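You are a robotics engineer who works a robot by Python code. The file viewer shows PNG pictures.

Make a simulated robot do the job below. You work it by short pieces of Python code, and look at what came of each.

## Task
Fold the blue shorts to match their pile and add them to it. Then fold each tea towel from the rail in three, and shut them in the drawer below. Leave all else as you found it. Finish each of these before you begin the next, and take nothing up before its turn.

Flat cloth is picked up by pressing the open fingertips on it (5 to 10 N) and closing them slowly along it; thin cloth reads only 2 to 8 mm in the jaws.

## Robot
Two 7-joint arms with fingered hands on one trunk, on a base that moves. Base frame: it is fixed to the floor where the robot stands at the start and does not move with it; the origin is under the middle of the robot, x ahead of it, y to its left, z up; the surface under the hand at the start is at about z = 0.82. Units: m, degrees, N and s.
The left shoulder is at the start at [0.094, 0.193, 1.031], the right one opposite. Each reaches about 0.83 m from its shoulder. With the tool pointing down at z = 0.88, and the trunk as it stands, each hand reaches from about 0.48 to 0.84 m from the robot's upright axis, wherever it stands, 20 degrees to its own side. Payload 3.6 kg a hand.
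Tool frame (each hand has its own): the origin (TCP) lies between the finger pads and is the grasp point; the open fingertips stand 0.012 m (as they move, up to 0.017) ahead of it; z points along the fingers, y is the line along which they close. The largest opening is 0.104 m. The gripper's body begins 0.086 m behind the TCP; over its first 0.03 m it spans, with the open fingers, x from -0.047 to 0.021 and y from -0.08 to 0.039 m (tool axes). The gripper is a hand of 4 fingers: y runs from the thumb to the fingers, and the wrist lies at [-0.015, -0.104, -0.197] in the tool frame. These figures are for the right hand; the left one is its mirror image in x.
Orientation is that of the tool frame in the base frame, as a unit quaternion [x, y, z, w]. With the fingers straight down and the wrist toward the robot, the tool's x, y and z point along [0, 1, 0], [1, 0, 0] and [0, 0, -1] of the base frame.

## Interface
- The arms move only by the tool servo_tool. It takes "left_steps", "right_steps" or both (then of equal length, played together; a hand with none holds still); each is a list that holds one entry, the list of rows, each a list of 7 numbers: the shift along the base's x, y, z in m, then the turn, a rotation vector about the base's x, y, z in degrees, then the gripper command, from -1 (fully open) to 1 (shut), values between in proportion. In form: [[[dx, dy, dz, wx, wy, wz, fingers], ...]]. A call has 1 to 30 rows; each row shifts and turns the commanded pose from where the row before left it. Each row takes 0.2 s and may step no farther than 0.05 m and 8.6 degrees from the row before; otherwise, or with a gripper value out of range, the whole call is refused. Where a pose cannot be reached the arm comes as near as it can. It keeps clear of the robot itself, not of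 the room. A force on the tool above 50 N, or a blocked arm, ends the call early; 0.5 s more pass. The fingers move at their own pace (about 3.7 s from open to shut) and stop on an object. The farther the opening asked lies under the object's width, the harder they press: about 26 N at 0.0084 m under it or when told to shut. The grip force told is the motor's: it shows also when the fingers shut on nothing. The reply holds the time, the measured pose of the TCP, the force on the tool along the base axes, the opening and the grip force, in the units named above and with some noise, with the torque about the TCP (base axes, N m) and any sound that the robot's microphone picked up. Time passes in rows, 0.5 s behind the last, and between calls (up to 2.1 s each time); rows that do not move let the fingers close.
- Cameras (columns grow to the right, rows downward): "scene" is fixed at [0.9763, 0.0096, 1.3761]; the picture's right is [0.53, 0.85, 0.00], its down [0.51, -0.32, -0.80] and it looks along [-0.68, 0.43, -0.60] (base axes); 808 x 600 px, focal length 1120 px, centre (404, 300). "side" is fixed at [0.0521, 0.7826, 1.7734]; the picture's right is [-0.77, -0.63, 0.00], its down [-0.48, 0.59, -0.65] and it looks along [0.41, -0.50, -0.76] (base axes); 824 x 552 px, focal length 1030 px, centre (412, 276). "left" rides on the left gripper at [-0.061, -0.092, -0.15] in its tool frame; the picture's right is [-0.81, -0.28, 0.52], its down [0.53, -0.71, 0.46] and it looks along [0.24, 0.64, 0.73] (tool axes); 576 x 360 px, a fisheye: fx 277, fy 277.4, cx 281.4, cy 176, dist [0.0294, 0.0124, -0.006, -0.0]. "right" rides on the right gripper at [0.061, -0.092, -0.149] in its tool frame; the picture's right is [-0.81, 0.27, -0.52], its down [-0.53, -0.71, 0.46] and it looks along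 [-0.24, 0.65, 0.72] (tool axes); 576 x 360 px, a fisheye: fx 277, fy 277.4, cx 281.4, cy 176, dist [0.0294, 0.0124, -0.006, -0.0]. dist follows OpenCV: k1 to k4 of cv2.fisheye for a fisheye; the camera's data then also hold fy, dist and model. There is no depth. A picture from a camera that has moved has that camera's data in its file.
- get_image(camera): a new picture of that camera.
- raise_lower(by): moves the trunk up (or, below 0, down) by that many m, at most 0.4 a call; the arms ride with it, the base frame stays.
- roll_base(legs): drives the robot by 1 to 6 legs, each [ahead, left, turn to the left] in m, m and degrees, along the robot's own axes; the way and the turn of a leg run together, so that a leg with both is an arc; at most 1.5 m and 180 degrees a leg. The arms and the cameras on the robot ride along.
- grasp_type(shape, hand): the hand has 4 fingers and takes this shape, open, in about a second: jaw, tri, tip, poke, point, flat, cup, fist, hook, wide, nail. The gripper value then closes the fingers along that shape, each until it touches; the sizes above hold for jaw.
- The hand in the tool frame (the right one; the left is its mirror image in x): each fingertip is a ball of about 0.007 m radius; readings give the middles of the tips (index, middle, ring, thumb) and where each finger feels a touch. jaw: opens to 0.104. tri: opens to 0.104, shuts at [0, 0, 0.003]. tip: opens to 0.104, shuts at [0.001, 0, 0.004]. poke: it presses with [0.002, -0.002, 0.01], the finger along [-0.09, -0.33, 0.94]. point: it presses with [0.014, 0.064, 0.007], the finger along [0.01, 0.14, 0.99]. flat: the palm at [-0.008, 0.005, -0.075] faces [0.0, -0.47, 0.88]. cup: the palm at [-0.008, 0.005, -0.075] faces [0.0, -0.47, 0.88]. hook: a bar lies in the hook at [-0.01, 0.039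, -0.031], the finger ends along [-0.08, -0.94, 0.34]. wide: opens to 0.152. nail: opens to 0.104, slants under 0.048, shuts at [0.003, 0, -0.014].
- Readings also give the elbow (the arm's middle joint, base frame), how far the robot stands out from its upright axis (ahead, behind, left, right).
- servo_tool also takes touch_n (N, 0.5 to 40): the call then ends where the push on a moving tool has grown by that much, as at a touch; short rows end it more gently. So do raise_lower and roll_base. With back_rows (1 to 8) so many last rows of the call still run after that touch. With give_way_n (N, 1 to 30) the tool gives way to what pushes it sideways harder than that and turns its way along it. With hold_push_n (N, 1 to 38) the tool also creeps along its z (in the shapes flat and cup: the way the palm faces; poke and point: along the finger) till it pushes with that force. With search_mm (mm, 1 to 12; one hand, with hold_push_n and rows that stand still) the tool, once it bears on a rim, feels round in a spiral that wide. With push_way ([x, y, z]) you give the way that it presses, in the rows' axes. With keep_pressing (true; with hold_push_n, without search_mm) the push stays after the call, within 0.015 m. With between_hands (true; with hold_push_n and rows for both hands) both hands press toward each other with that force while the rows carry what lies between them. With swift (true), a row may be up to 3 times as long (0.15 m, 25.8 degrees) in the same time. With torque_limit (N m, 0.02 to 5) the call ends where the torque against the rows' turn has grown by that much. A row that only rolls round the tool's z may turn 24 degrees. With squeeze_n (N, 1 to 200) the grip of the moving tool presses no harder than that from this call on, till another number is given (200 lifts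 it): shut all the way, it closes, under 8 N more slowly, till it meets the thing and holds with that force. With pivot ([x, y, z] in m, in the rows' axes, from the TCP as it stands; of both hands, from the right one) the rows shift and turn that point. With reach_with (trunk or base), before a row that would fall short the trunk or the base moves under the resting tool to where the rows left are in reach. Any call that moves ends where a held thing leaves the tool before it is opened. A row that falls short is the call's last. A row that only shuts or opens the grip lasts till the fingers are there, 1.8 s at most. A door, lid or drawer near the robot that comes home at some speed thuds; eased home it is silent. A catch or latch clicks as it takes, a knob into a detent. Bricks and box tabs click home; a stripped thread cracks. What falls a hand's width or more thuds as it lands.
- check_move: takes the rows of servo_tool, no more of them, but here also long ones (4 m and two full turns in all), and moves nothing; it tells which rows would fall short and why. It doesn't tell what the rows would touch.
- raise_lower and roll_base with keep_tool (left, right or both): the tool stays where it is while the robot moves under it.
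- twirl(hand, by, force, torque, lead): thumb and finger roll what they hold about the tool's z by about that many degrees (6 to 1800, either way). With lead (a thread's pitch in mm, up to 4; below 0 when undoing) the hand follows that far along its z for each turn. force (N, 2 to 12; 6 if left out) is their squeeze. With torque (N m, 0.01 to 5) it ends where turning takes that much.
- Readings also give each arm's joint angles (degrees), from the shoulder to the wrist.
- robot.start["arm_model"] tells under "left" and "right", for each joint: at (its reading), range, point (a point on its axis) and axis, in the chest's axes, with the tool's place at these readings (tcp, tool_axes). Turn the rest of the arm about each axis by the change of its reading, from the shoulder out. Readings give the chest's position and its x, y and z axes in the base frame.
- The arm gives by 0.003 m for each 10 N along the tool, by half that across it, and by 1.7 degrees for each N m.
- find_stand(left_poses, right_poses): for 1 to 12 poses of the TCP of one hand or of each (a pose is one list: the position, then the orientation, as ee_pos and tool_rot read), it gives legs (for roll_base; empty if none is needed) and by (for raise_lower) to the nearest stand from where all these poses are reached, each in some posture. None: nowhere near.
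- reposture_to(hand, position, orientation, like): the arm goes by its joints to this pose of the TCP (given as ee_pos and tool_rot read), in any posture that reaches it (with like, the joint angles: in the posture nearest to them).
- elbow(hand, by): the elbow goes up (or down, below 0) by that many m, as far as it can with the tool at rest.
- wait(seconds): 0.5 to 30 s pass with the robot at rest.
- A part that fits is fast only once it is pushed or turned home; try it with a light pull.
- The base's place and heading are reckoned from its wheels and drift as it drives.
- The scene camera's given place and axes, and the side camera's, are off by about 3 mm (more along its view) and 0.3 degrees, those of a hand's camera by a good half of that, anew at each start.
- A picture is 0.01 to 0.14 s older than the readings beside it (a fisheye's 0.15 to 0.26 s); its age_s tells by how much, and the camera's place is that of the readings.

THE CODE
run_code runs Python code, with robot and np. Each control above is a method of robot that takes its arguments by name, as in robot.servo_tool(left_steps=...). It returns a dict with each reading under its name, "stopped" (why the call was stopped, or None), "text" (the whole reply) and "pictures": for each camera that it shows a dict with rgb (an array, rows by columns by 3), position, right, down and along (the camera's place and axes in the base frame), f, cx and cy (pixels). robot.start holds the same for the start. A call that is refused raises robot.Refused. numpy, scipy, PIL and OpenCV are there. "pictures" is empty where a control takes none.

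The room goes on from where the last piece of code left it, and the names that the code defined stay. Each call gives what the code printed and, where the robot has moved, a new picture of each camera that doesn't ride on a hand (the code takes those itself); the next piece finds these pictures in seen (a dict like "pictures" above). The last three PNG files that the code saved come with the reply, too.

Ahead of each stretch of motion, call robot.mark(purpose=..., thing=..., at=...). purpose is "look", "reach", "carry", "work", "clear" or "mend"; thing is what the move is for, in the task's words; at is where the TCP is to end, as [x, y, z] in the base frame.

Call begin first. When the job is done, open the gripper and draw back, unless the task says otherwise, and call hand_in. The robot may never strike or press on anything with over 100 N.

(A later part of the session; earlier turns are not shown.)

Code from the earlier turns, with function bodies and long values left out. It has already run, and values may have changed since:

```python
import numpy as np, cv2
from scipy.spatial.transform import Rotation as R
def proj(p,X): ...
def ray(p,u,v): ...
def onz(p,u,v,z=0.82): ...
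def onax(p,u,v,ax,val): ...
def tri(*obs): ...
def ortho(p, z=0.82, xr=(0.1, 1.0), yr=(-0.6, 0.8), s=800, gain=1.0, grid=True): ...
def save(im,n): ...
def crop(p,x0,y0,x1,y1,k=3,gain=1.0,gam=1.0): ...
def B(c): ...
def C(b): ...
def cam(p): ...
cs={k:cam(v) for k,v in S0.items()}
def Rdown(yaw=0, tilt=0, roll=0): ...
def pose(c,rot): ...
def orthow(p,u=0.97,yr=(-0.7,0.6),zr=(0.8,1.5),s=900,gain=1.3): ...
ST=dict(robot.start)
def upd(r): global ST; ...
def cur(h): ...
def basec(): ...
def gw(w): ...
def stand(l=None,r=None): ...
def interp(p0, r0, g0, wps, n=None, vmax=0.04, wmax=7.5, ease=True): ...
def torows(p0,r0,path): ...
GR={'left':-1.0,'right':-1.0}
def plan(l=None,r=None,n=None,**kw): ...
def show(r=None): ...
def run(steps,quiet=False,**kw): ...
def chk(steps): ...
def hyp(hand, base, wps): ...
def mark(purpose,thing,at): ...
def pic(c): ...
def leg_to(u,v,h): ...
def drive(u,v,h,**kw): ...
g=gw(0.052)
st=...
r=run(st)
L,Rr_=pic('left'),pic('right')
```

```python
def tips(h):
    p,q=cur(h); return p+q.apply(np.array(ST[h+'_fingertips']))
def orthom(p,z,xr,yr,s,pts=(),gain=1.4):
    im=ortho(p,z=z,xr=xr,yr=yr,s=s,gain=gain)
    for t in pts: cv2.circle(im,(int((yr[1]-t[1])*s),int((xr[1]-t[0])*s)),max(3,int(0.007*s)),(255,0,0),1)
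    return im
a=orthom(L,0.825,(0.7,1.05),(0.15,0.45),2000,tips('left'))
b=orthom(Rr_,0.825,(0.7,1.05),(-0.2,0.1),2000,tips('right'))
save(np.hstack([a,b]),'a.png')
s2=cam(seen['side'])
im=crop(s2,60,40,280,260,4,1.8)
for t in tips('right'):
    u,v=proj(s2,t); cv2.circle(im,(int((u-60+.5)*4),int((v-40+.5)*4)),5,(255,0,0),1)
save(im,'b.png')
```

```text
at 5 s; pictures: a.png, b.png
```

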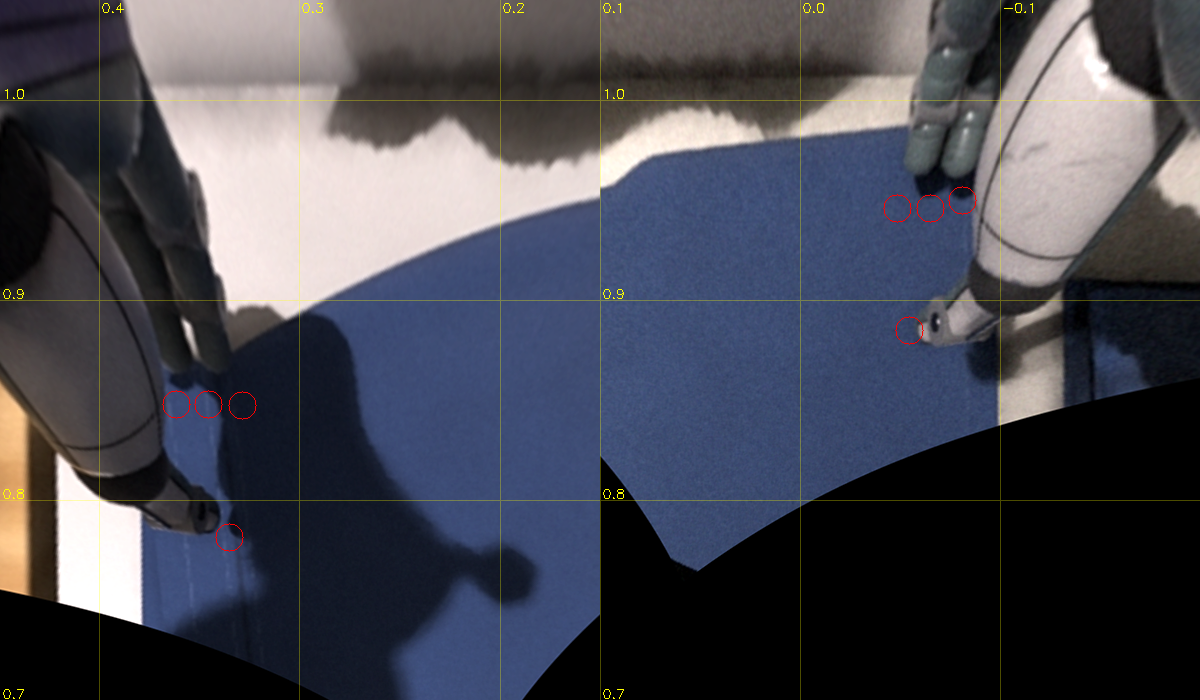

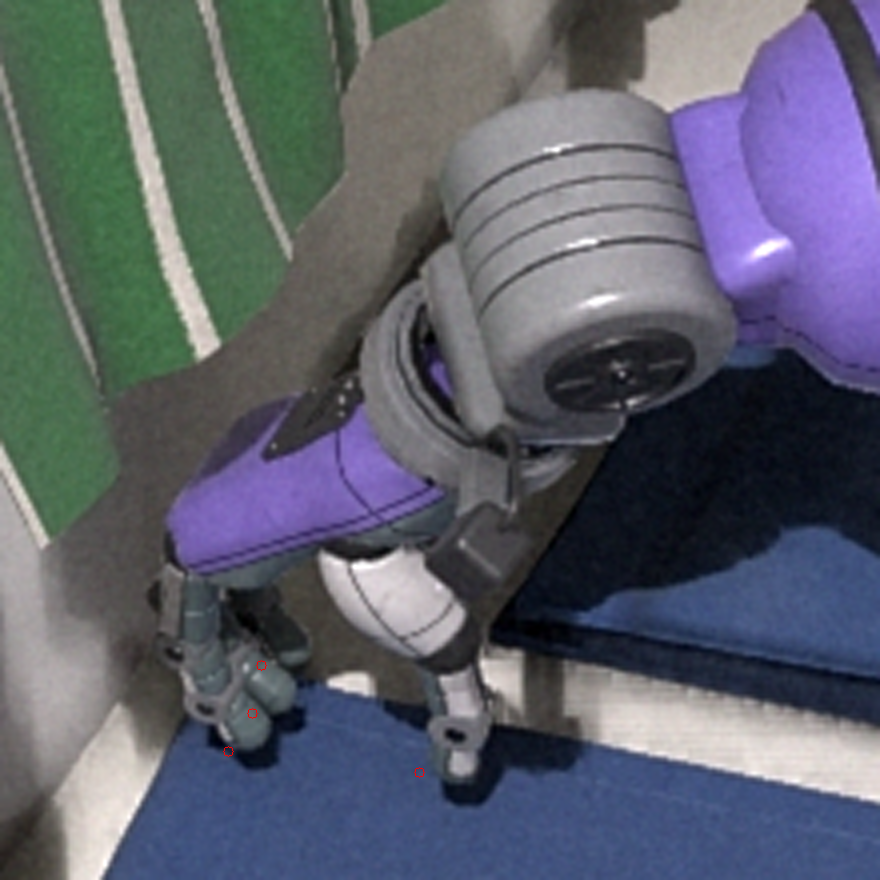

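```python
mark('reach','blue shorts, far side edge',[0.938,-0.055,0.833])
st=plan(l=[([0.828,0.335,0.842],Rdown(),g)],r=[([0.938,-0.055,0.842],Rdown(),g)],n=3)
r=run(st,quiet=True)
def still(n,hands=('left','right')): return {h+'_steps':[[[0,0,0,0,0,0,GR[h]]]*n] for h in hands}
r=run(still(6),hold_push_n=7)
print(r['text'])
```

```text
left_mean force [-0.14, 0.48, 3.32]
   right_mean force [0.42, 0.21, 3.53]
   left joints allow a turn about the tool's z of [70.0, -60.0]
   right joints allow a turn about the tool's z of [30.0, -30.0]
left [0.8283 0.3348 0.8333] y [ 1.   -0.    0.01] z [ 0.01  0.   -1.  ] F [-0.3  1.3  7.2] w 0.0518 gf 0.0 q [-28.8, 133.0, 50.3, 85.1, 83.0, -40.8, 44.0] elb [0.47 0.46 1.11]
right [ 0.9375 -0.0545  0.8338] y [ 1.   -0.01  0.01] z [ 0.01  0.   -1.  ] F [0.9 0.6 6.5] w 0.0518 gf 0.0 q [126.3, 13.7, -90.5, 42.5, 69.8, -57.7, 35.7] elb [ 0.57 -0.19  1.03]
base [0.16  0.052 0.3  ] chest [0.238 0.05  1.043] t 8.2
t: 8.2
left_ee_pos: [0.6205, 0.6427, 0.8333]
left_tool_rot: [0.545, 0.839, 0.004, 0.002]
left_force: [-0.8, 1.1, 7.2]
left_mean force: [-0.14, 0.48, 3.32]
left_wrist_torque: [0.03, 0.02, 0.01]
left_gripper_width: 0.0518
left_grip_force: 0.0
left_shape: jaw
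left_fingertips: [[-0.0065, 0.0325, 0.0046], [0.0111, 0.0329, 0.0034], [0.0266, 0.0328, 0.0008], [0.0015, -0.0341, 0.0017]]
left_joint angles: [-28.8, 133.0, 50.3, 85.1, 83.0, -40.8, 44.0]
left_elbow: [0.241, 0.608, 1.111]
right_ee_pos: [0.8786, 0.3315, 0.8338]
right_tool_rot: [0.547, 0.837, 0.004, 0.0]
right_force: [0.6, 0.9, 6.5]
right_mean force: [0.42, 0.21, 3.53]
right_wrist_torque: [-0.07, 0.12, 0.01]
right_gripper_width: 0.0518
right_grip_force: 0.0
right_shape: jaw
right_fingertips: [[0.0061, 0.0331, 0.003], [-0.0108, 0.0327, 0.0042], [-0.0267, 0.0344, 0.0001], [-0.0001, -0.034, 0.0024]]
right_joint angles: [126.3, 13.7, -90.5, 42.5, 69.8, -57.7, 35.7]
right_elbow: [0.593, 0.061, 1.031]
left joints allow a turn about the tool's z of: [70.0, -60.0]
right joints allow a turn about the tool's z of: [30.0, -30.0]
trunk travel left (down, up): [-0.259, 0.278]
robot x, y, heading: [0.1255, 0.1126, 24.3]
stands out: [0.84, 0.29, 0.48, 0.3]
chest position: [0.1968, 0.1427, 1.0431]
chest axes: [[0.7341, 0.334, -0.5912], [-0.4142, 0.9102, 0.0], [0.5381, 0.2449, 0.8065]]
at 8 s; pictures: scene, side
```

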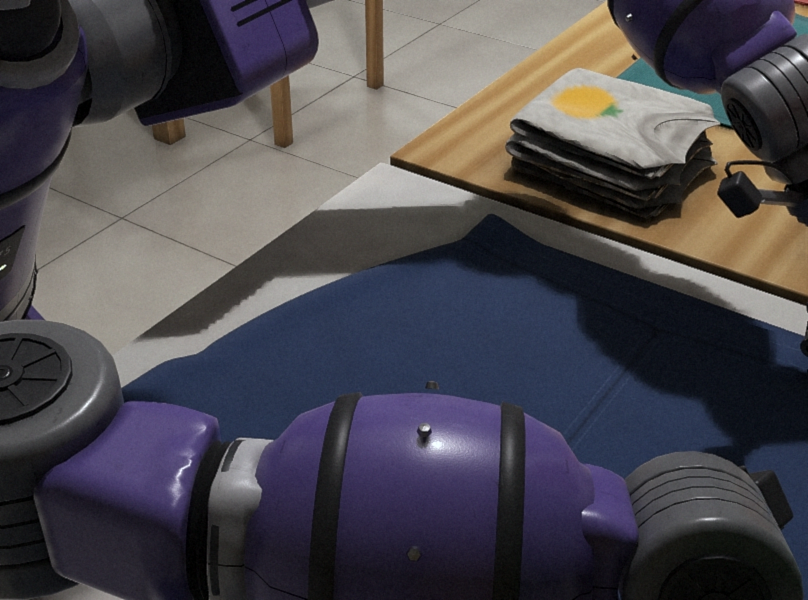

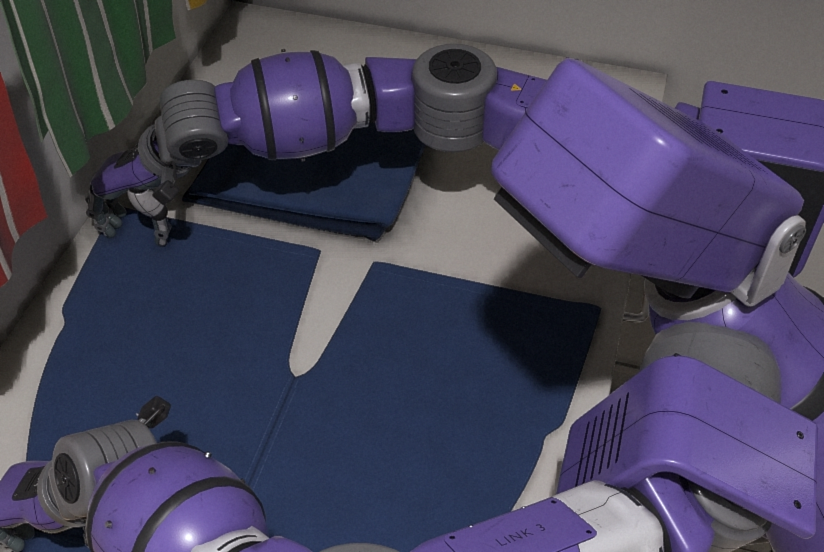

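```python
def pinch_rows(h,shift,n=12,extra=3):
    # close from the present grip to shut while the TCP shifts by 'shift' (counter frame)
    rows=[]
    for i in range(n): rows.append(B(np.array(shift)/n).round(5).tolist()+[0,0,0,float(GR[h]+(1-GR[h])*(i+1)/n)])
    return [rows+[[0,0,0,0,0,0,1.0]]*extra]
mark('work','blue shorts, pinch the far side edge',[0.918,-0.055,0.833])
r=run({h+'_steps':pinch_rows(h,[-0.02,0,0]) for h in('left','right')},hold_push_n=7)
print(ST['left_fingertips'],ST['right_fingertips'])
L,Rr_=pic('left'),pic('right')
save(crop(L,0,0,576,360,2,1.5),'a.png'); save(crop(Rr_,0,0,576,360,2,1.5),'b.png')
```

```text
left_mean force [2.39, -1.23, 7.67]
   right_mean force [1.14, 1.18, 7.62]
   left joints allow a turn about the tool's z of [80.0, -70.0]
   right joints allow a turn about the tool's z of [40.0, -40.0]
left [0.8089 0.3335 0.8334] y [ 1.   -0.    0.01] z [ 0.01  0.   -1.  ] F [ 1.8 -0.7  8.2] w 0.0094 gf 26.1 q [-26.5, 130.2, 49.0, 90.9, 79.6, -41.4, 47.7] elb [0.45 0.47 1.11]
right [ 0.9178 -0.0546  0.8332] y [ 1.   -0.01  0.01] z [ 0.01  0.   -1.  ] F [0.2 0.8 7.6] w 0.0072 gf 25.6 q [126.6, 19.3, -91.4, 54.7, 66.5, -59.4, 43.2] elb [ 0.56 -0.21  1.03]
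base [0.16  0.052 0.3  ] chest [0.238 0.05  1.043] t 11.7
[[-0.004, 0.0135, 0.0044], [0.0107, 0.0132, 0.0025], [0.0264, 0.0087, 0.0018], [-0.0011, -0.002, -0.0011]] [[0.0022, 0.0125, 0.0035], [-0.011, 0.0086, 0.0023], [-0.0272, 0.0061, 0.0014], [-0.0001, -0.0022, 0.0]]
at 12 s; pictures: scene, side, a.png, b.png
```

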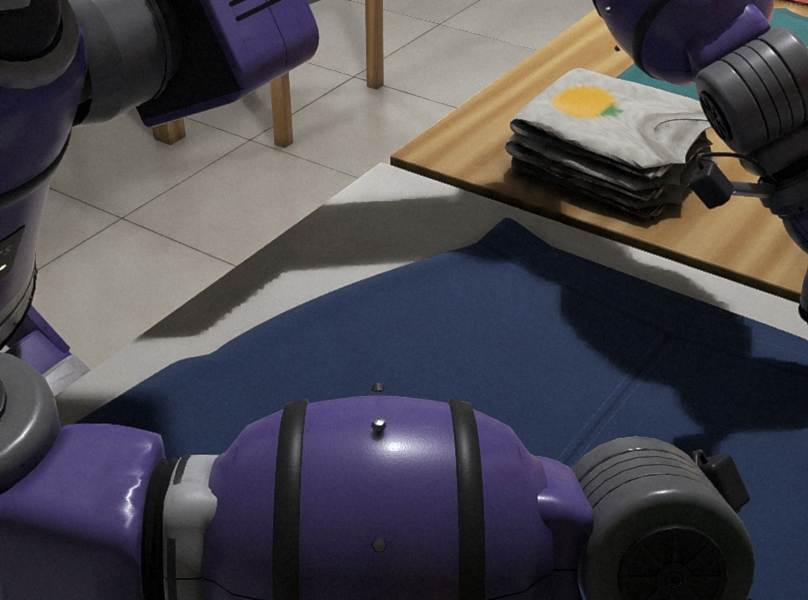

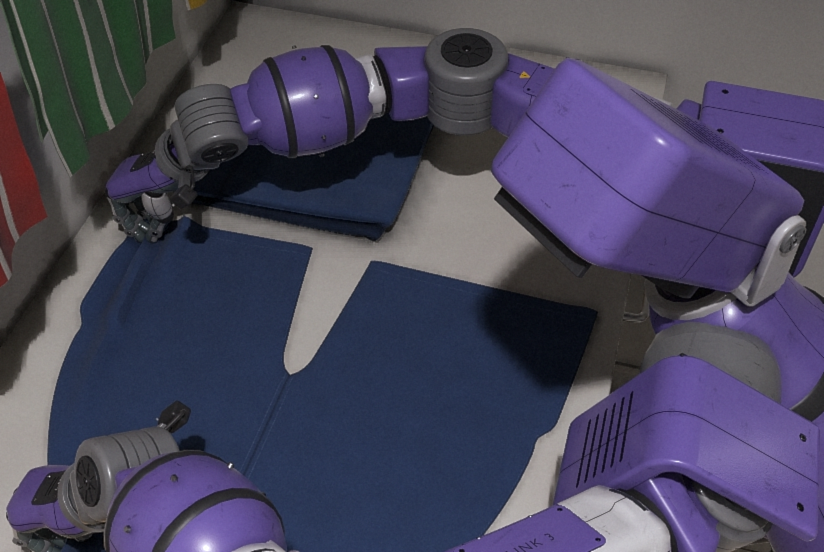

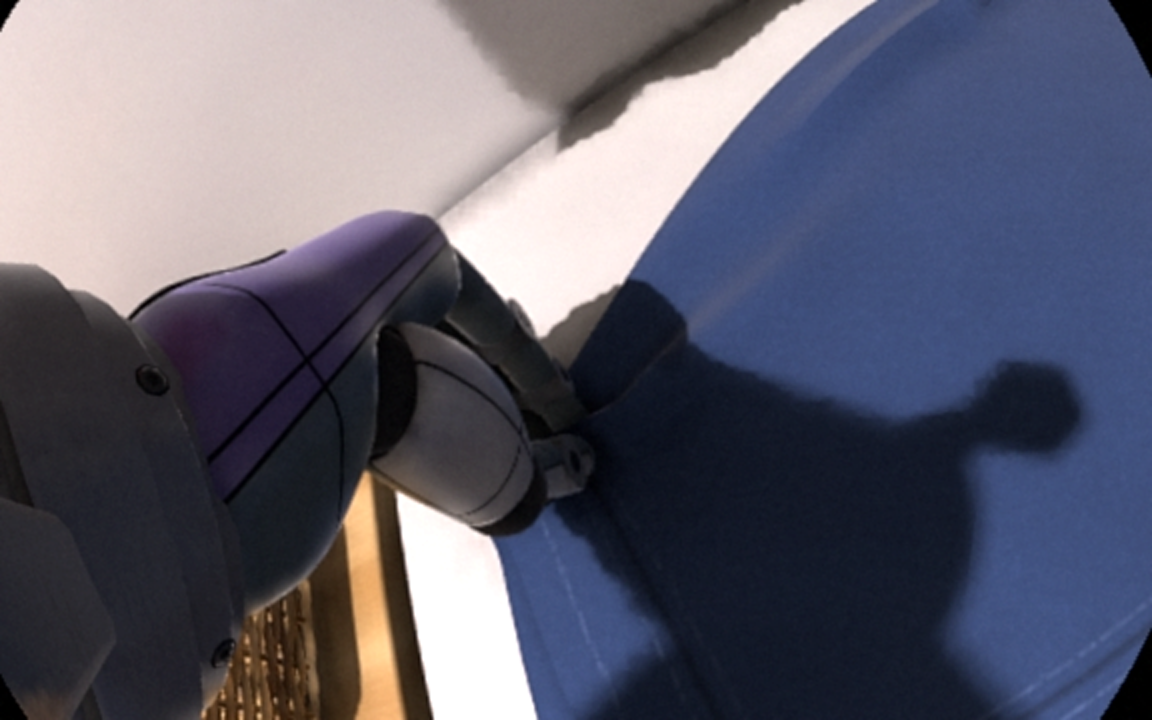

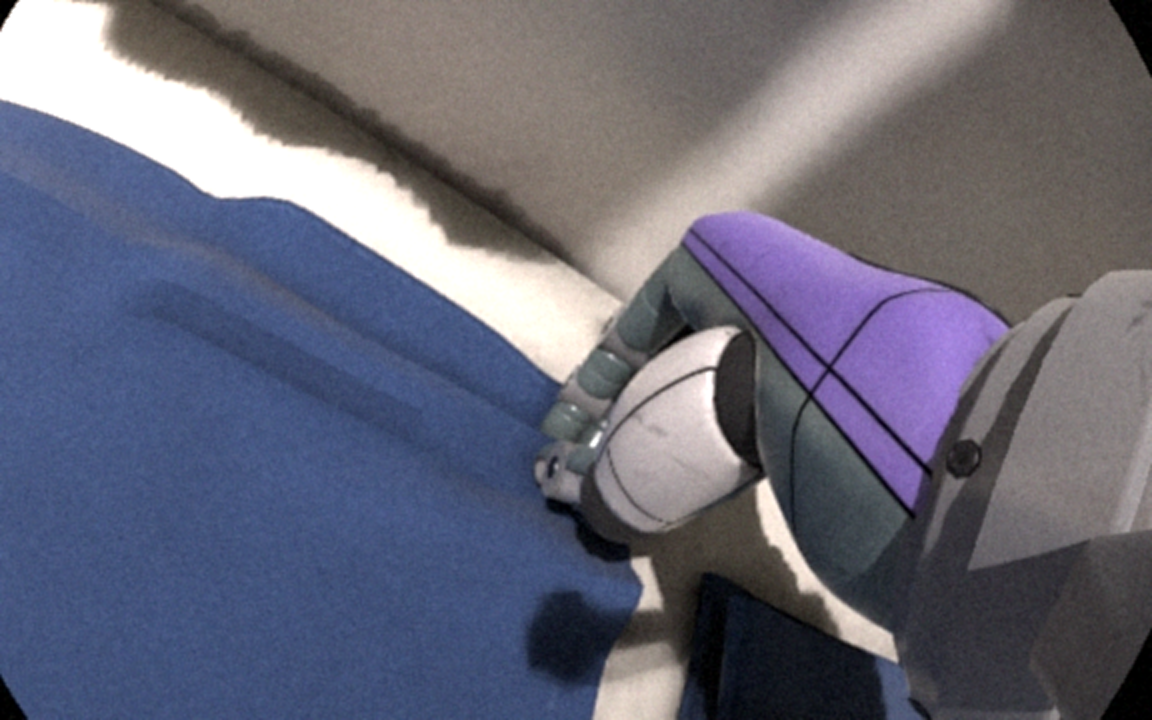

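```python
mark('work','blue shorts, fold the far leg over the near leg',[0.80,-0.055,1.0])
st=plan(l=[([0.803,0.334,0.862],Rdown(0,3),1),([0.775,0.334,0.908],Rdown(0,10),1)],
        r=[([0.895,-0.054,0.885],Rdown(0,3),1),([0.795,-0.056,1.0],Rdown(0,10),1)],vmax=0.022)
r=run(st)
L,Rr_=pic('left'),pic('right')
save(crop(L,0,0,576,360,2,1.5),'a.png'); save(crop(Rr_,0,0,576,360,2,1.5),'b.png')
```

```text
left joints allow a turn about the tool's z of [120.0, -110.0]
   right joints allow a turn about the tool's z of [110.0, -120.0]
left [0.7744 0.3357 0.9026] y [0.99 0.   0.16] z [ 0.16  0.   -0.99] F [-0.1 -0.9  0.2] w 0.0041 gf 26.1 q [-14.3, 119.9, 48.3, 107.2, 67.9, -46.4, 57.2] elb [0.4  0.5  1.13]
right [ 0.7945 -0.0567  0.9951] y [0.99 0.   0.16] z [ 0.16 -0.   -0.99] F [ 0.4  0.2 -0.6] w 0.0055 gf 26.1 q [143.1, 38.4, -86.7, 99.5, 64.3, -79.4, 63.3] elb [ 0.51 -0.31  1.11]
base [0.16  0.052 0.3  ] chest [0.239 0.05  1.044] t 15.3
at 16 s; pictures: scene, side, a.png, b.png
```

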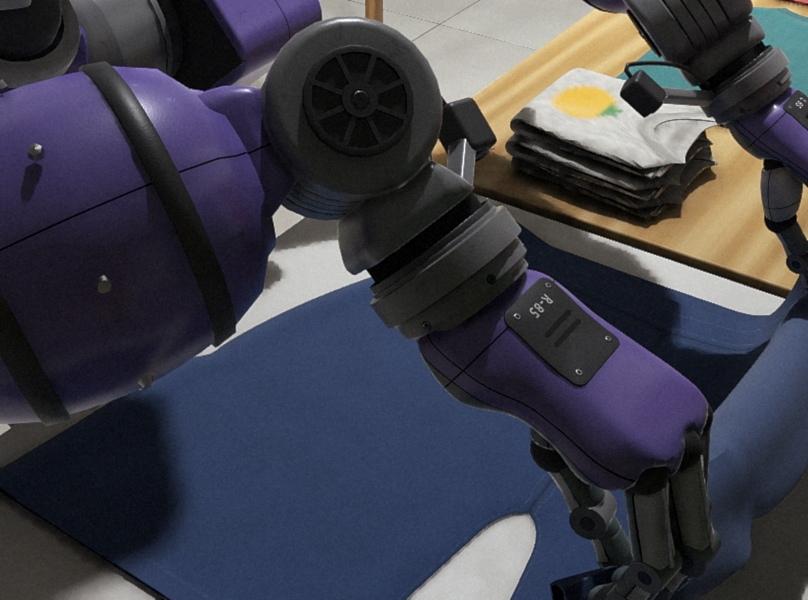

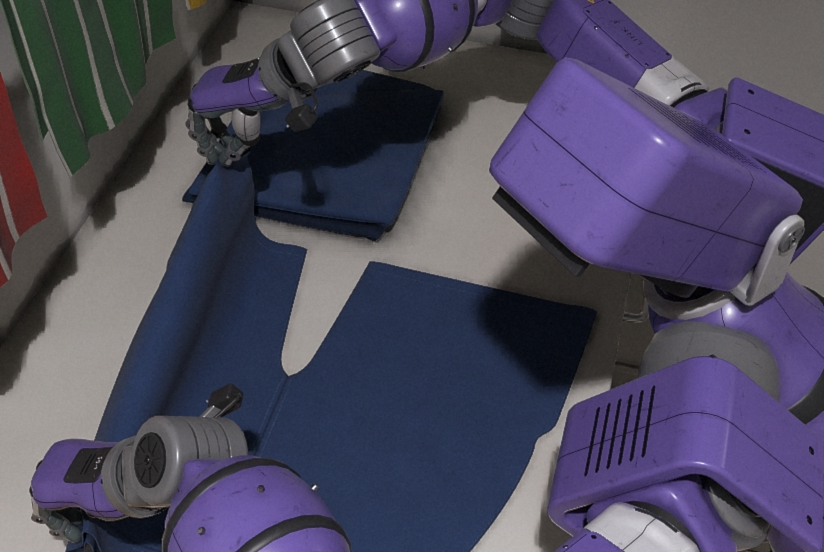

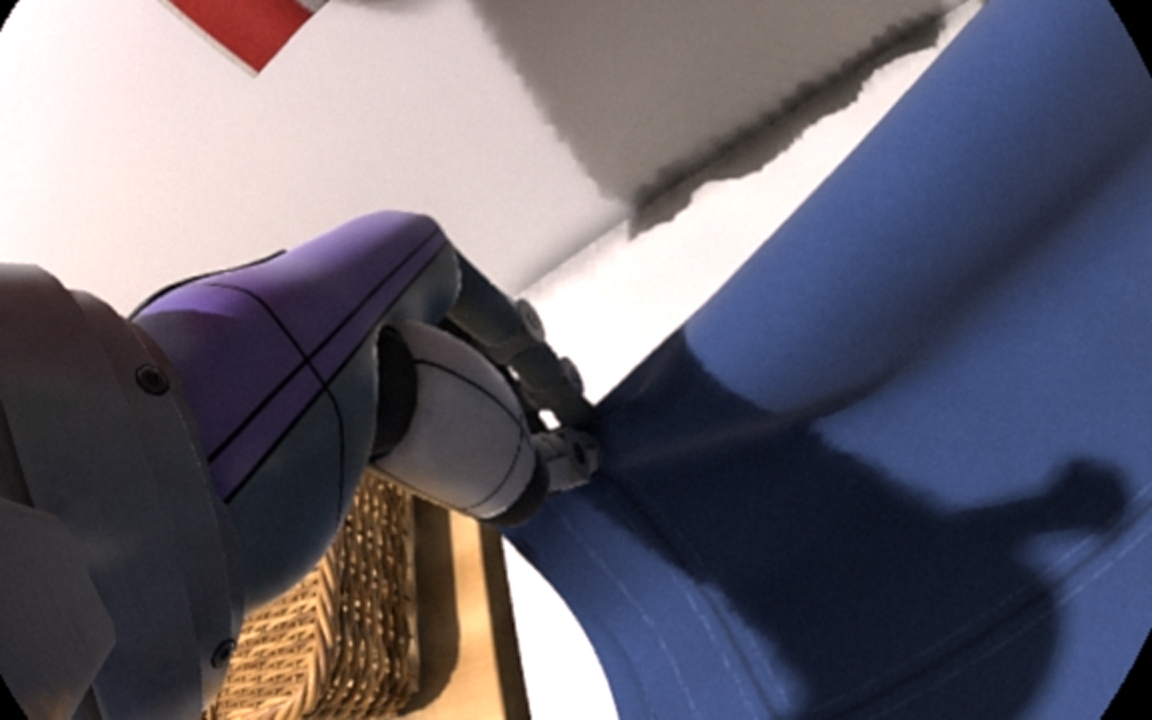

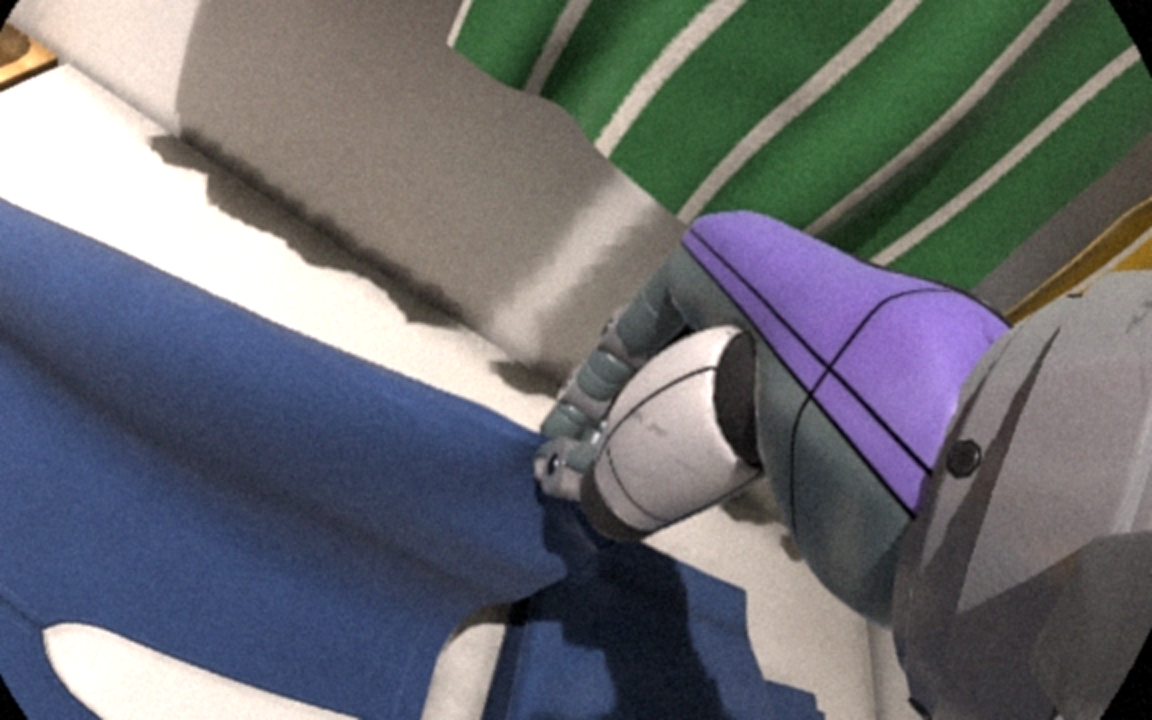

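```python
s2=cam(seen['side']); c2=cam(seen['scene'])
print('crotch side',onz(s2,287.5,376,0.824),'scene',onz(c2,532,514,0.824),'right',onz(Rr_,22,314,0.824))
print('near hem out',onz(s2,596,311,0.826),'near hem in',onz(s2,370,261,0.824))
for ub in (-0.02,-0.04):
  for t,yw in ((10,0),(20,0),(20,15),(30,20)):
    print(ub,t,yw,hyp('right',(ub,0.05,0),[([0.6,-0.056,1.0],Rdown(0,10)),([0.5,-0.056,0.95],Rdown(yw/2,t)),([0.42,-0.056,0.85],Rdown(yw,t))]).split('\n')[0])
```

```text
crotch side [0.67847758 0.08481462 0.824     ] scene [0.68216073 0.0794583  0.824     ] right [0.6776727  0.09029057 0.824     ]
near hem out [ 0.35881065 -0.09856139  0.826     ] near hem in [ 0.63938997 -0.10499378  0.824     ]
-0.02 10 0 right hand would fall short: row 3 (row 3: joint 4 at its end (1 is at the shoulder); short by 0.033 m and 0.0 degrees; the last pose is in reach with the trunk moved by 0.1 m; with reach_with the robot looks for a place from which the rows are in reach)
-0.02 20 0 right hand would fall short: row 3 (row 3: joint 4 at its end (1 is at the shoulder); short by 0.076 m and 0.0 degrees; the last pose is in reach with the trunk moved by 0.1 m; with reach_with the robot looks for a place from which the rows are in reach)
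-0.02 20 15 right hand would fall short: row 3 (row 3: joint 4 at its end (1 is at the shoulder); short by 0.081 m and 4.0 degrees; the last pose is in reach with the trunk moved by 0.1 m; with reach_with the robot looks for a place from which the rows are in reach)
-0.02 30 20 right hand would fall short: row 3 (row 3: joint 4 at its end (1 is at the shoulder); short by 0.119 m and 9.0 degrees; the last pose is in reach with the trunk moved by 0.1 m; with reach_with the robot looks for a place from which the rows are in reach)
-0.04 10 0 every row is in reach
-0.04 20 0 right hand would fall short: row 3 (row 3: joint 4 at its end (1 is at the shoulder); short by 0.049 m and 0.0 degrees; the last pose is in reach with the trunk moved by 0.1 m; with reach_with the robot looks for a place from which the rows are in reach)
-0.04 20 15 right hand would fall short: row 3 (row 3: joint 4 at its end (1 is at the shoulder); short by 0.051 m and 2.0 degrees; the last pose is in reach with the trunk moved by 0.1 m; with reach_with the robot looks for a place from which the rows are in reach)
-0.04 30 20 right hand would fall short: row 3 (row 3: joint 4 at its end (1 is at the shoulder); short by 0.087 m and 6.0 degrees; the last pose is in reach with the trunk moved by 0.1 m; with reach_with the robot looks for a place from which the rows are in reach)
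at 16 s; pictures: scene, side
```

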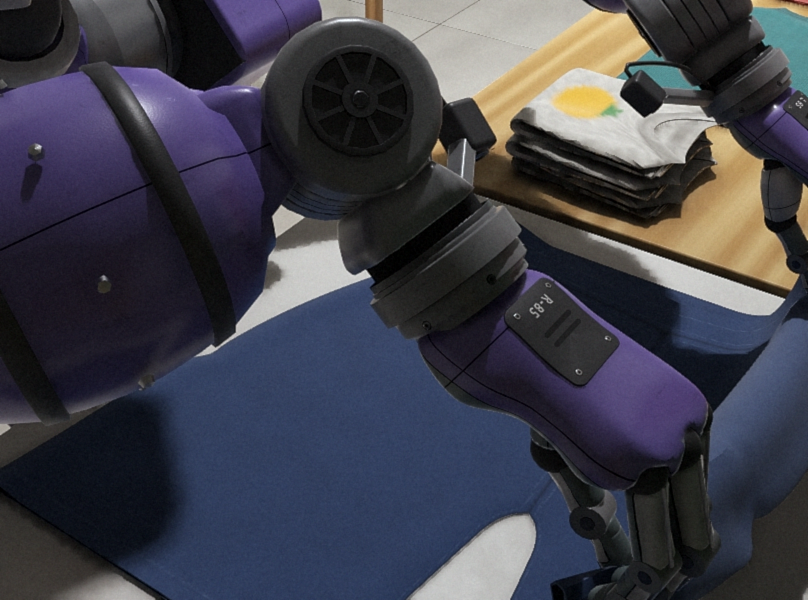

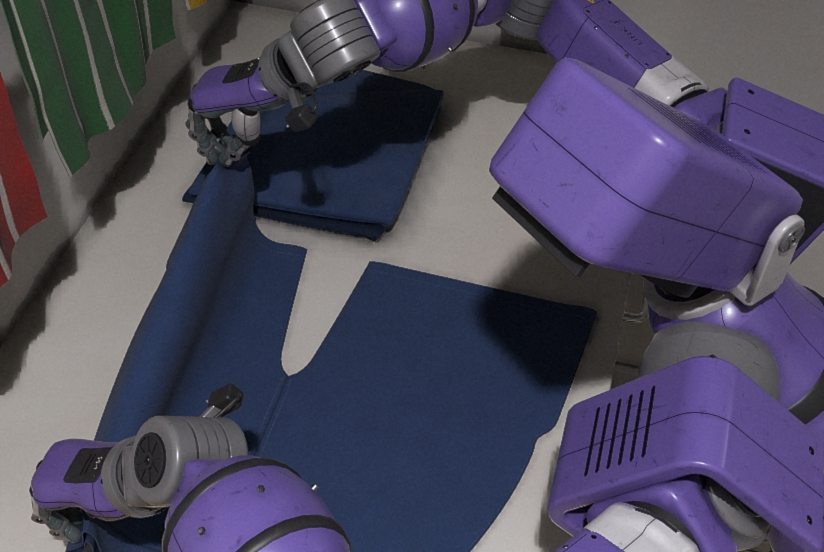

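```python
mark('work','blue shorts, fold the far leg over the near leg',[0.615,-0.057,0.995])
r=upd(robot.roll_base(legs=[[-0.18,0,0]])); show(r)
L,Rr_=pic('left'),pic('right')
save(crop(L,0,0,576,360,2,1.5),'a.png'); save(crop(Rr_,0,0,576,360,2,1.5),'b.png')
```

```text
left [0.5962 0.3348 0.9025] y [0.99 0.   0.16] z [ 0.16  0.   -0.99] F [-0.1 -0.7  0.2] w 0.0031 gf 26.2 q [-14.3, 120.0, 48.3, 107.2, 67.8, -46.4, 57.3] elb [0.22 0.5  1.13]
right [ 0.6171 -0.057   0.9943] y [0.99 0.   0.16] z [ 0.16  0.   -0.99] F [ 0.2  0.  -0.7] w 0.0055 gf 26.1 q [143.0, 38.4, -86.7, 99.5, 64.2, -79.3, 63.3] elb [ 0.33 -0.31  1.11]
base [-0.018  0.049  0.6  ] chest [0.061 0.049 1.044] t 18.2
at 18 s; pictures: scene, side, a.png, b.png
```

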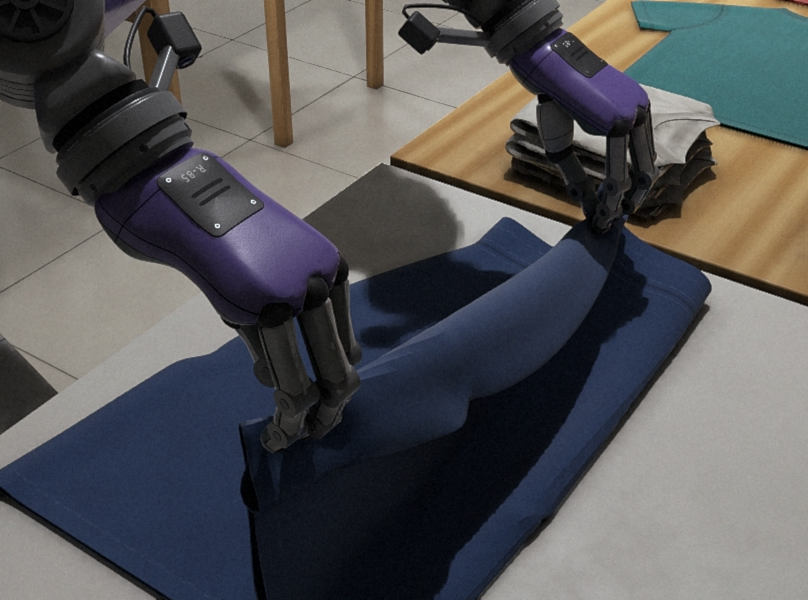

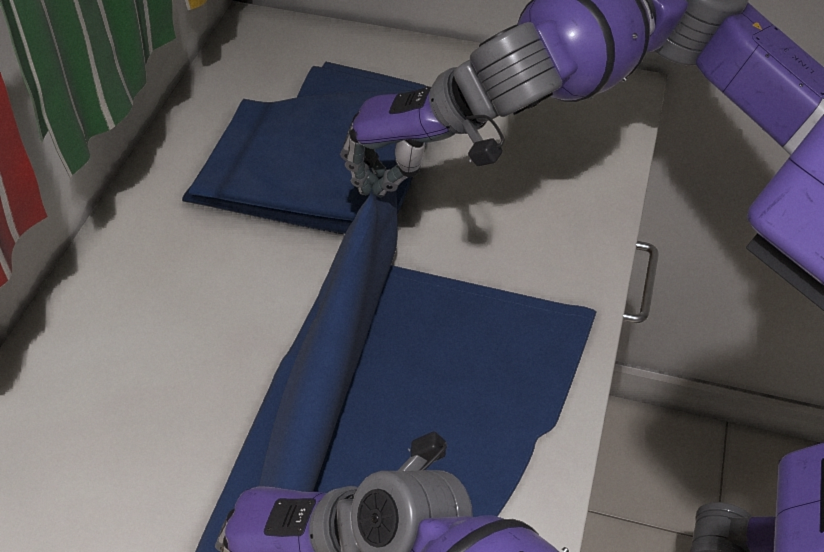

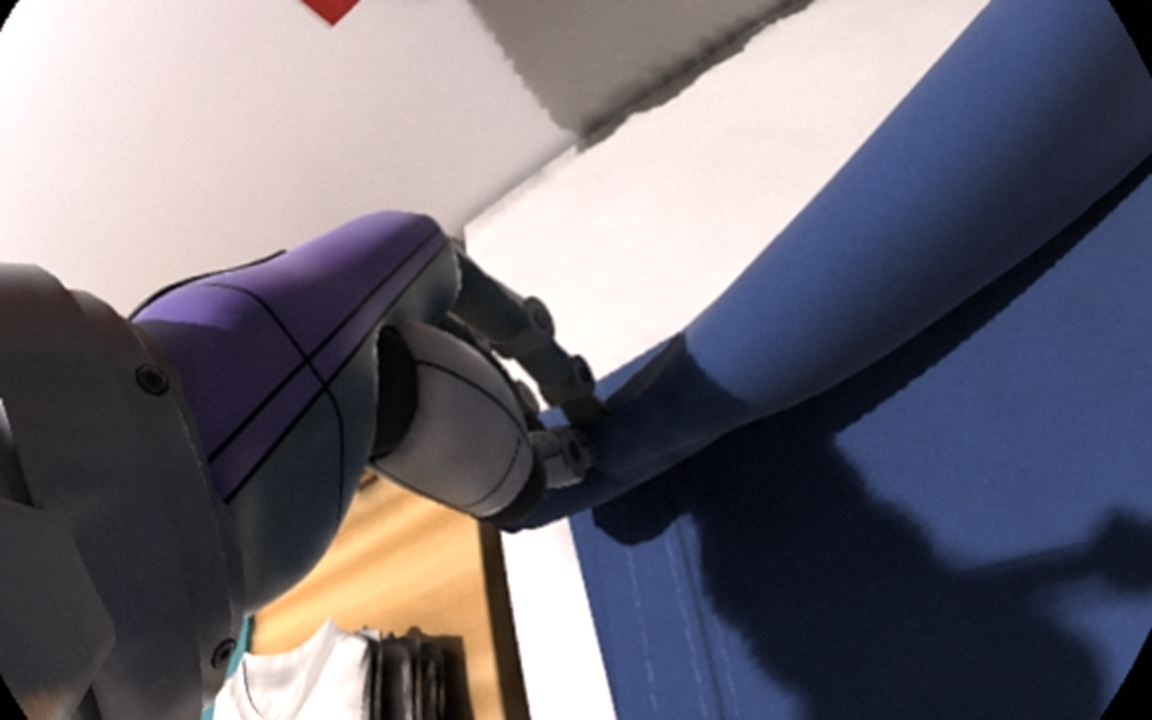

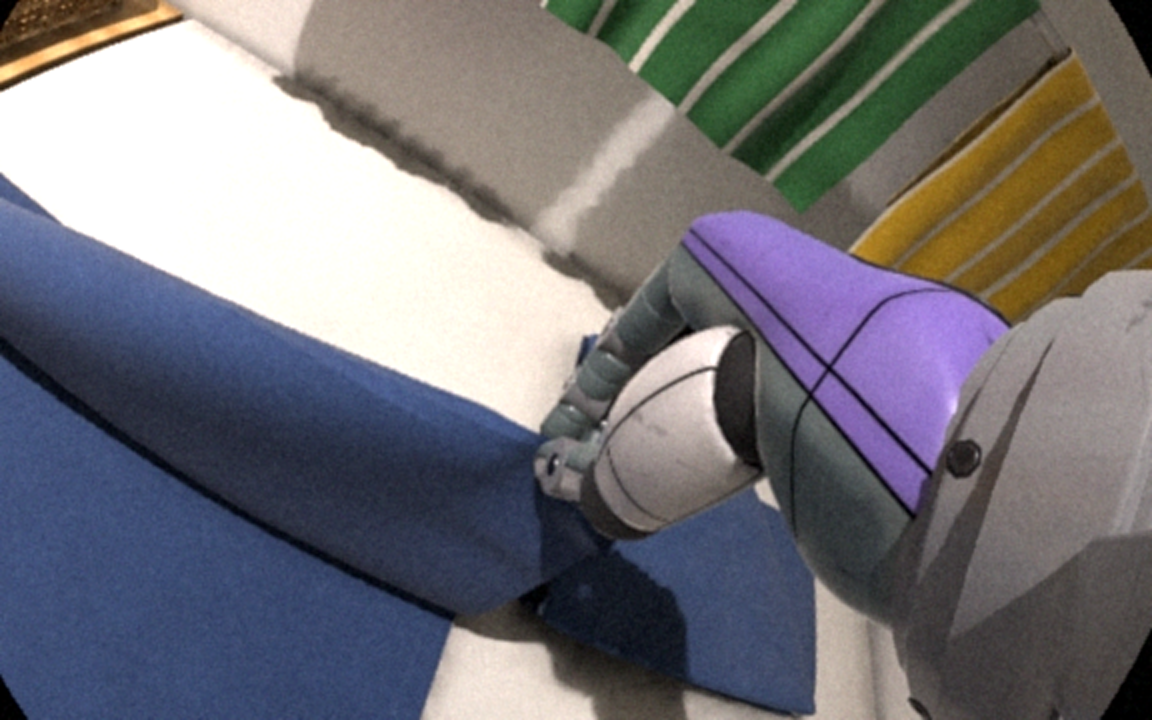

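```python
s2=cam(seen['side']); c2=cam(seen['scene'])
save(crop(c2,180,150,808,600,2,2.2),'a.png')
save(np.hstack([ortho(c2,z=0.83,xr=(0.3,0.85),yr=(-0.2,0.45),s=1000,gain=2),ortho(s2,z=0.83,xr=(0.3,0.85),yr=(-0.2,0.45),s=1000,gain=2)]),'b.png')
print(ST['left_fingertips'],ST['right_fingertips'])
print('rail',[onax(Rr_,527,23,0,u).round(3) for u in (0.9,0.92)],[onax(Rr_,535,27,0,u).round(3) for u in (0.9,0.92)])
RailPic=Rr_
```

```text
[[-0.0108, 0.0113, 0.0041], [0.0105, 0.0109, 0.0039], [0.0279, 0.005, 0.0008], [-0.0021, 0.0009, 0.0003]] [[0.0022, 0.0125, 0.0035], [-0.011, 0.0092, 0.003], [-0.0267, 0.0054, 0.0016], [-0.0001, -0.0022, 0.0]]
rail [array([ 0.9  , -0.226,  1.285]), array([ 0.92 , -0.238,  1.293])] [array([ 0.9  , -0.24 ,  1.293]), array([ 0.92 , -0.252,  1.302])]
at 18 s; pictures: a.png, b.png
```

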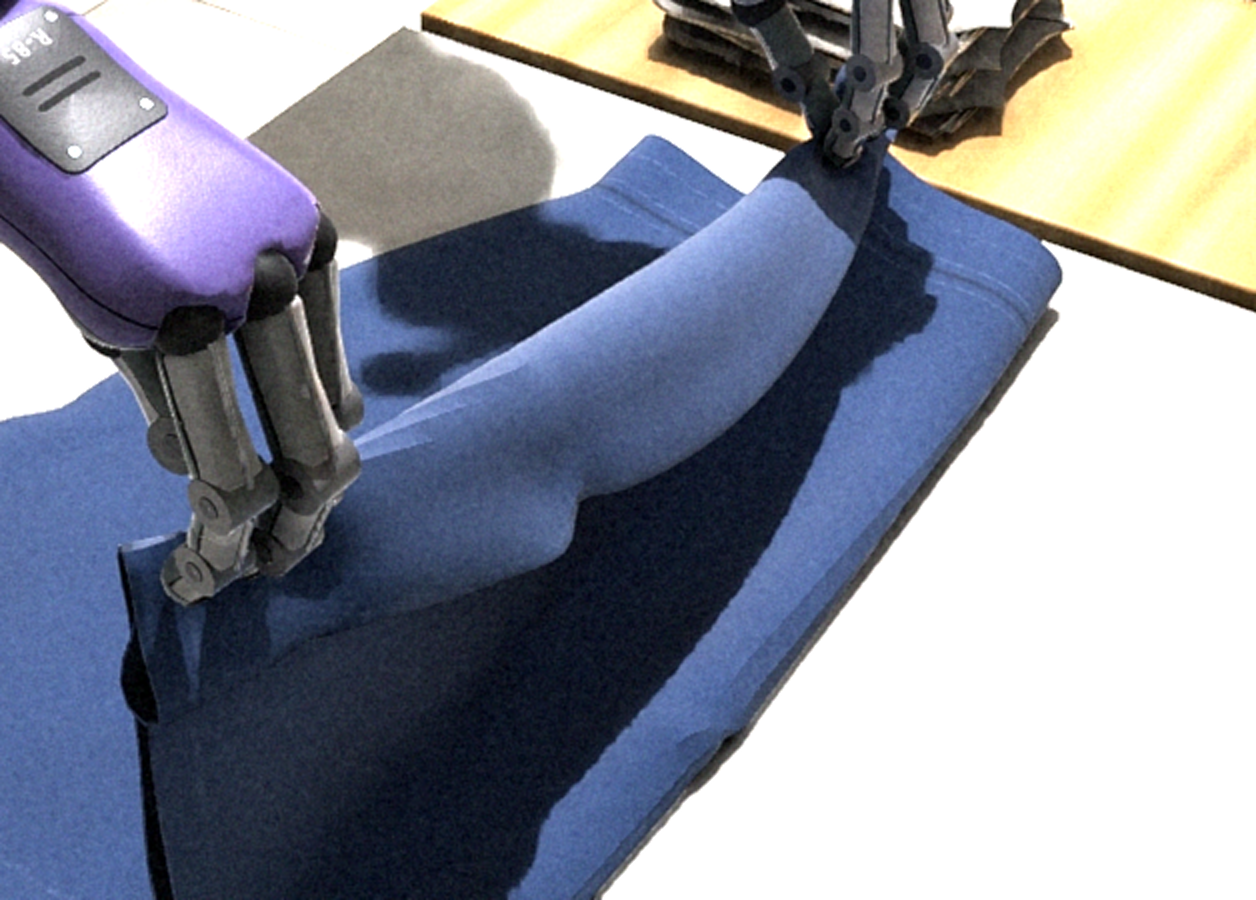

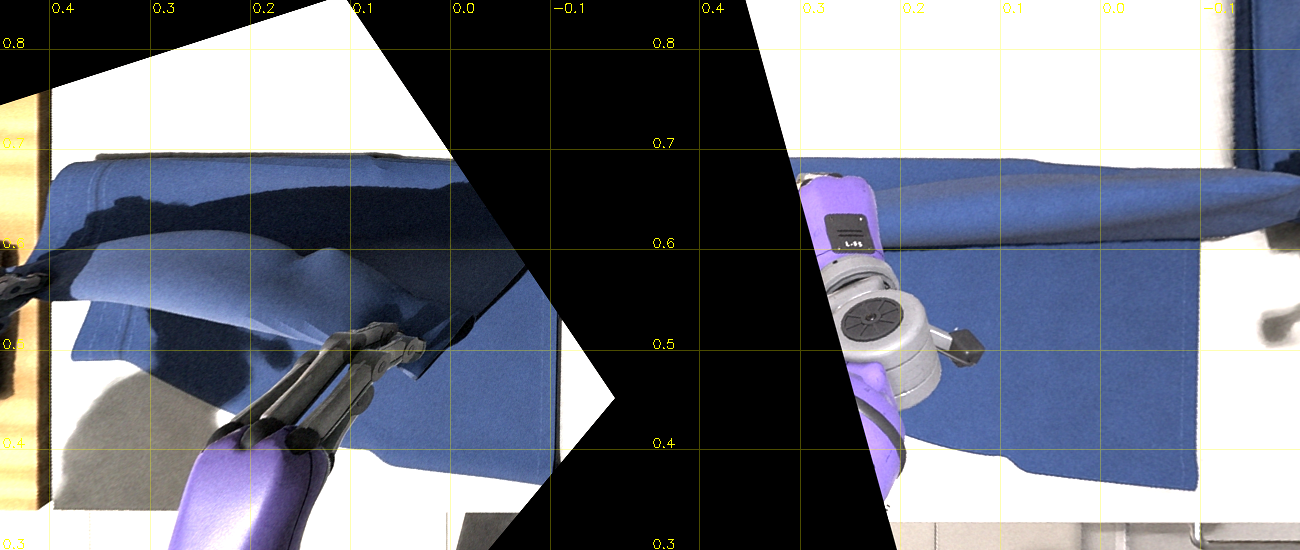

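```python
mark('work','blue shorts, fold the far leg over the near leg',[0.437,-0.055,0.852])
st=plan(l=[([0.565,0.334,0.88],Rdown(0,10),1),([0.548,0.334,0.848],Rdown(0,10),1)],
        r=[([0.515,-0.056,0.945],Rdown(0,10),1),([0.437,-0.055,0.852],Rdown(0,8),1)],vmax=0.022)
t=chk(st)
if t.startswith('every'):
    r=run(st)
    L,Rr_=pic('left'),pic('right')
    save(crop(L,0,0,576,360,2,1.5),'a.png'); save(crop(Rr_,0,0,576,360,2,1.5),'b.png')
```

```text
check: right hand would fall short: row 15 (row 15: joint 4 at its end (1 is at the shoulder); short by 0.006 m and 0.0 degrees; the last pose is in reach with the trunk moved by 0.05 m; with reach_with the robot looks for a place from which the rows are in reach)
left fingertips at the last pose, as now bent (base frame): [[0.38, 0.522, 0.846], [0.371, 0.543, 0.846], [0.358, 0.555, 0.848], [0.366, 0.526, 0.848]]
right fingertips at the last pose, as now bent (base frame): [[0.432, 0.134, 0.85], [0.434, 0.121, 0.851], [0.437, 0.105, 0.852], [0.419, 0.126, 0.852]]
at 18 s; pictures: scene, side
```

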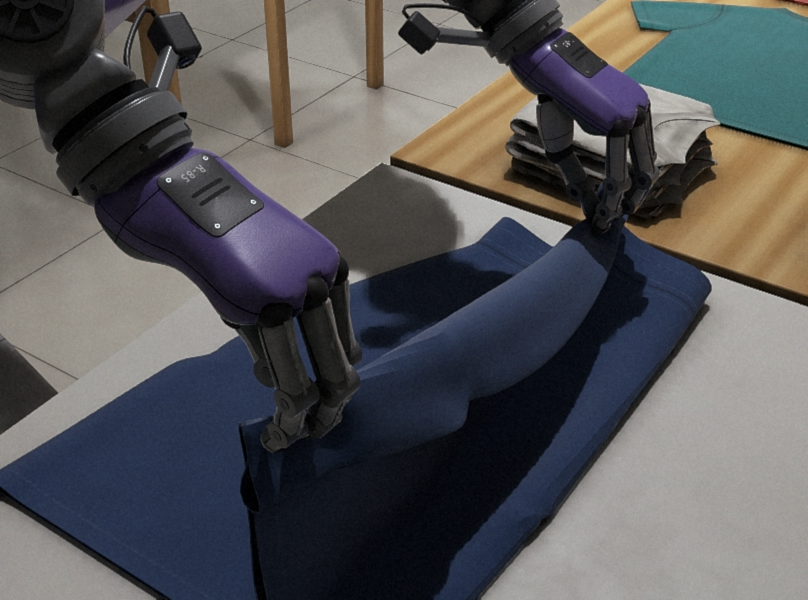

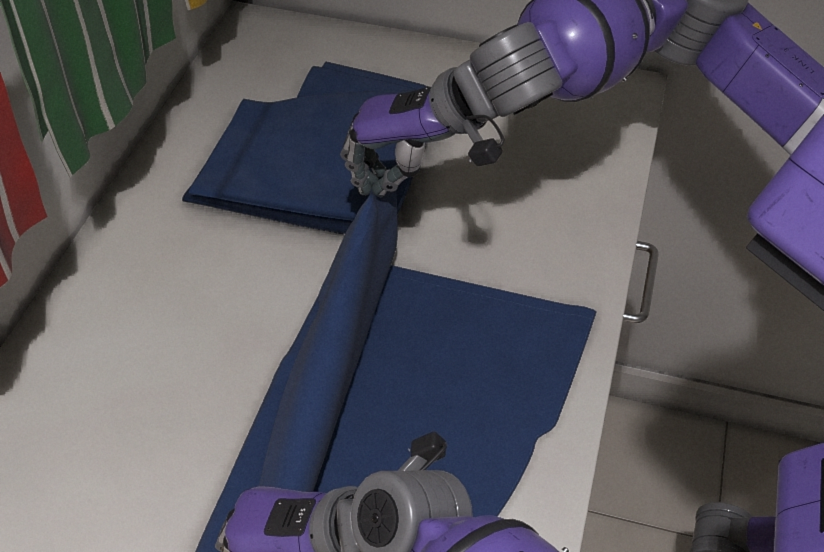

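```python
st=plan(l=[([0.565,0.334,0.88],Rdown(0,10),1),([0.548,0.334,0.848],Rdown(0,10),1)],
        r=[([0.515,-0.056,0.945],Rdown(0,5),1),([0.437,-0.055,0.852],Rdown(0,0),1)],vmax=0.022)
t=chk(st)
if t.startswith('every'):
    r=run(st)
    L,Rr_=pic('left'),pic('right')
    save(crop(L,0,0,576,360,2,1.5),'a.png'); save(crop(Rr_,0,0,576,360,2,1.5),'b.png')
```

```text
check: every row is in reach
left fingertips at the last pose, as now bent (base frame): [[0.38, 0.522, 0.846], [0.371, 0.543, 0.846], [0.358, 0.555, 0.848], [0.366, 0.526, 0.848]]
right fingertips at the last pose, as now bent (base frame): [[0.431, 0.134, 0.848], [0.434, 0.121, 0.849], [0.437, 0.104, 0.851], [0.419, 0.126, 0.852]]
   left joints allow a turn about the tool's z of [20.0, -130.0]
   right joints allow a turn about the tool's z of [110.0, -250.0]
left [0.5479 0.3336 0.8482] y [0.98 0.   0.18] z [ 0.18 -0.   -0.98] F [ 0.1 -1.1  0.5] w 0.0029 gf 25.8 q [-16.8, 111.8, 44.8, 119.7, 51.5, -47.2, 68.5] elb [0.19 0.53 1.1 ]
right [ 0.4367 -0.0552  0.852 ] y [ 1. -0.  0.] z [ 0.   -0.01 -1.  ] F [0.9 1.1 0. ] w 0.0055 gf 25.8 q [132.8, 49.0, -92.8, 139.2, 57.2, -89.1, 91.4] elb [ 0.31 -0.36  1.06]
base [-0.018  0.049  0.6  ] chest [0.06  0.049 1.044] t 22.0
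at 22 s; pictures: scene, side, a.png, b.png
```

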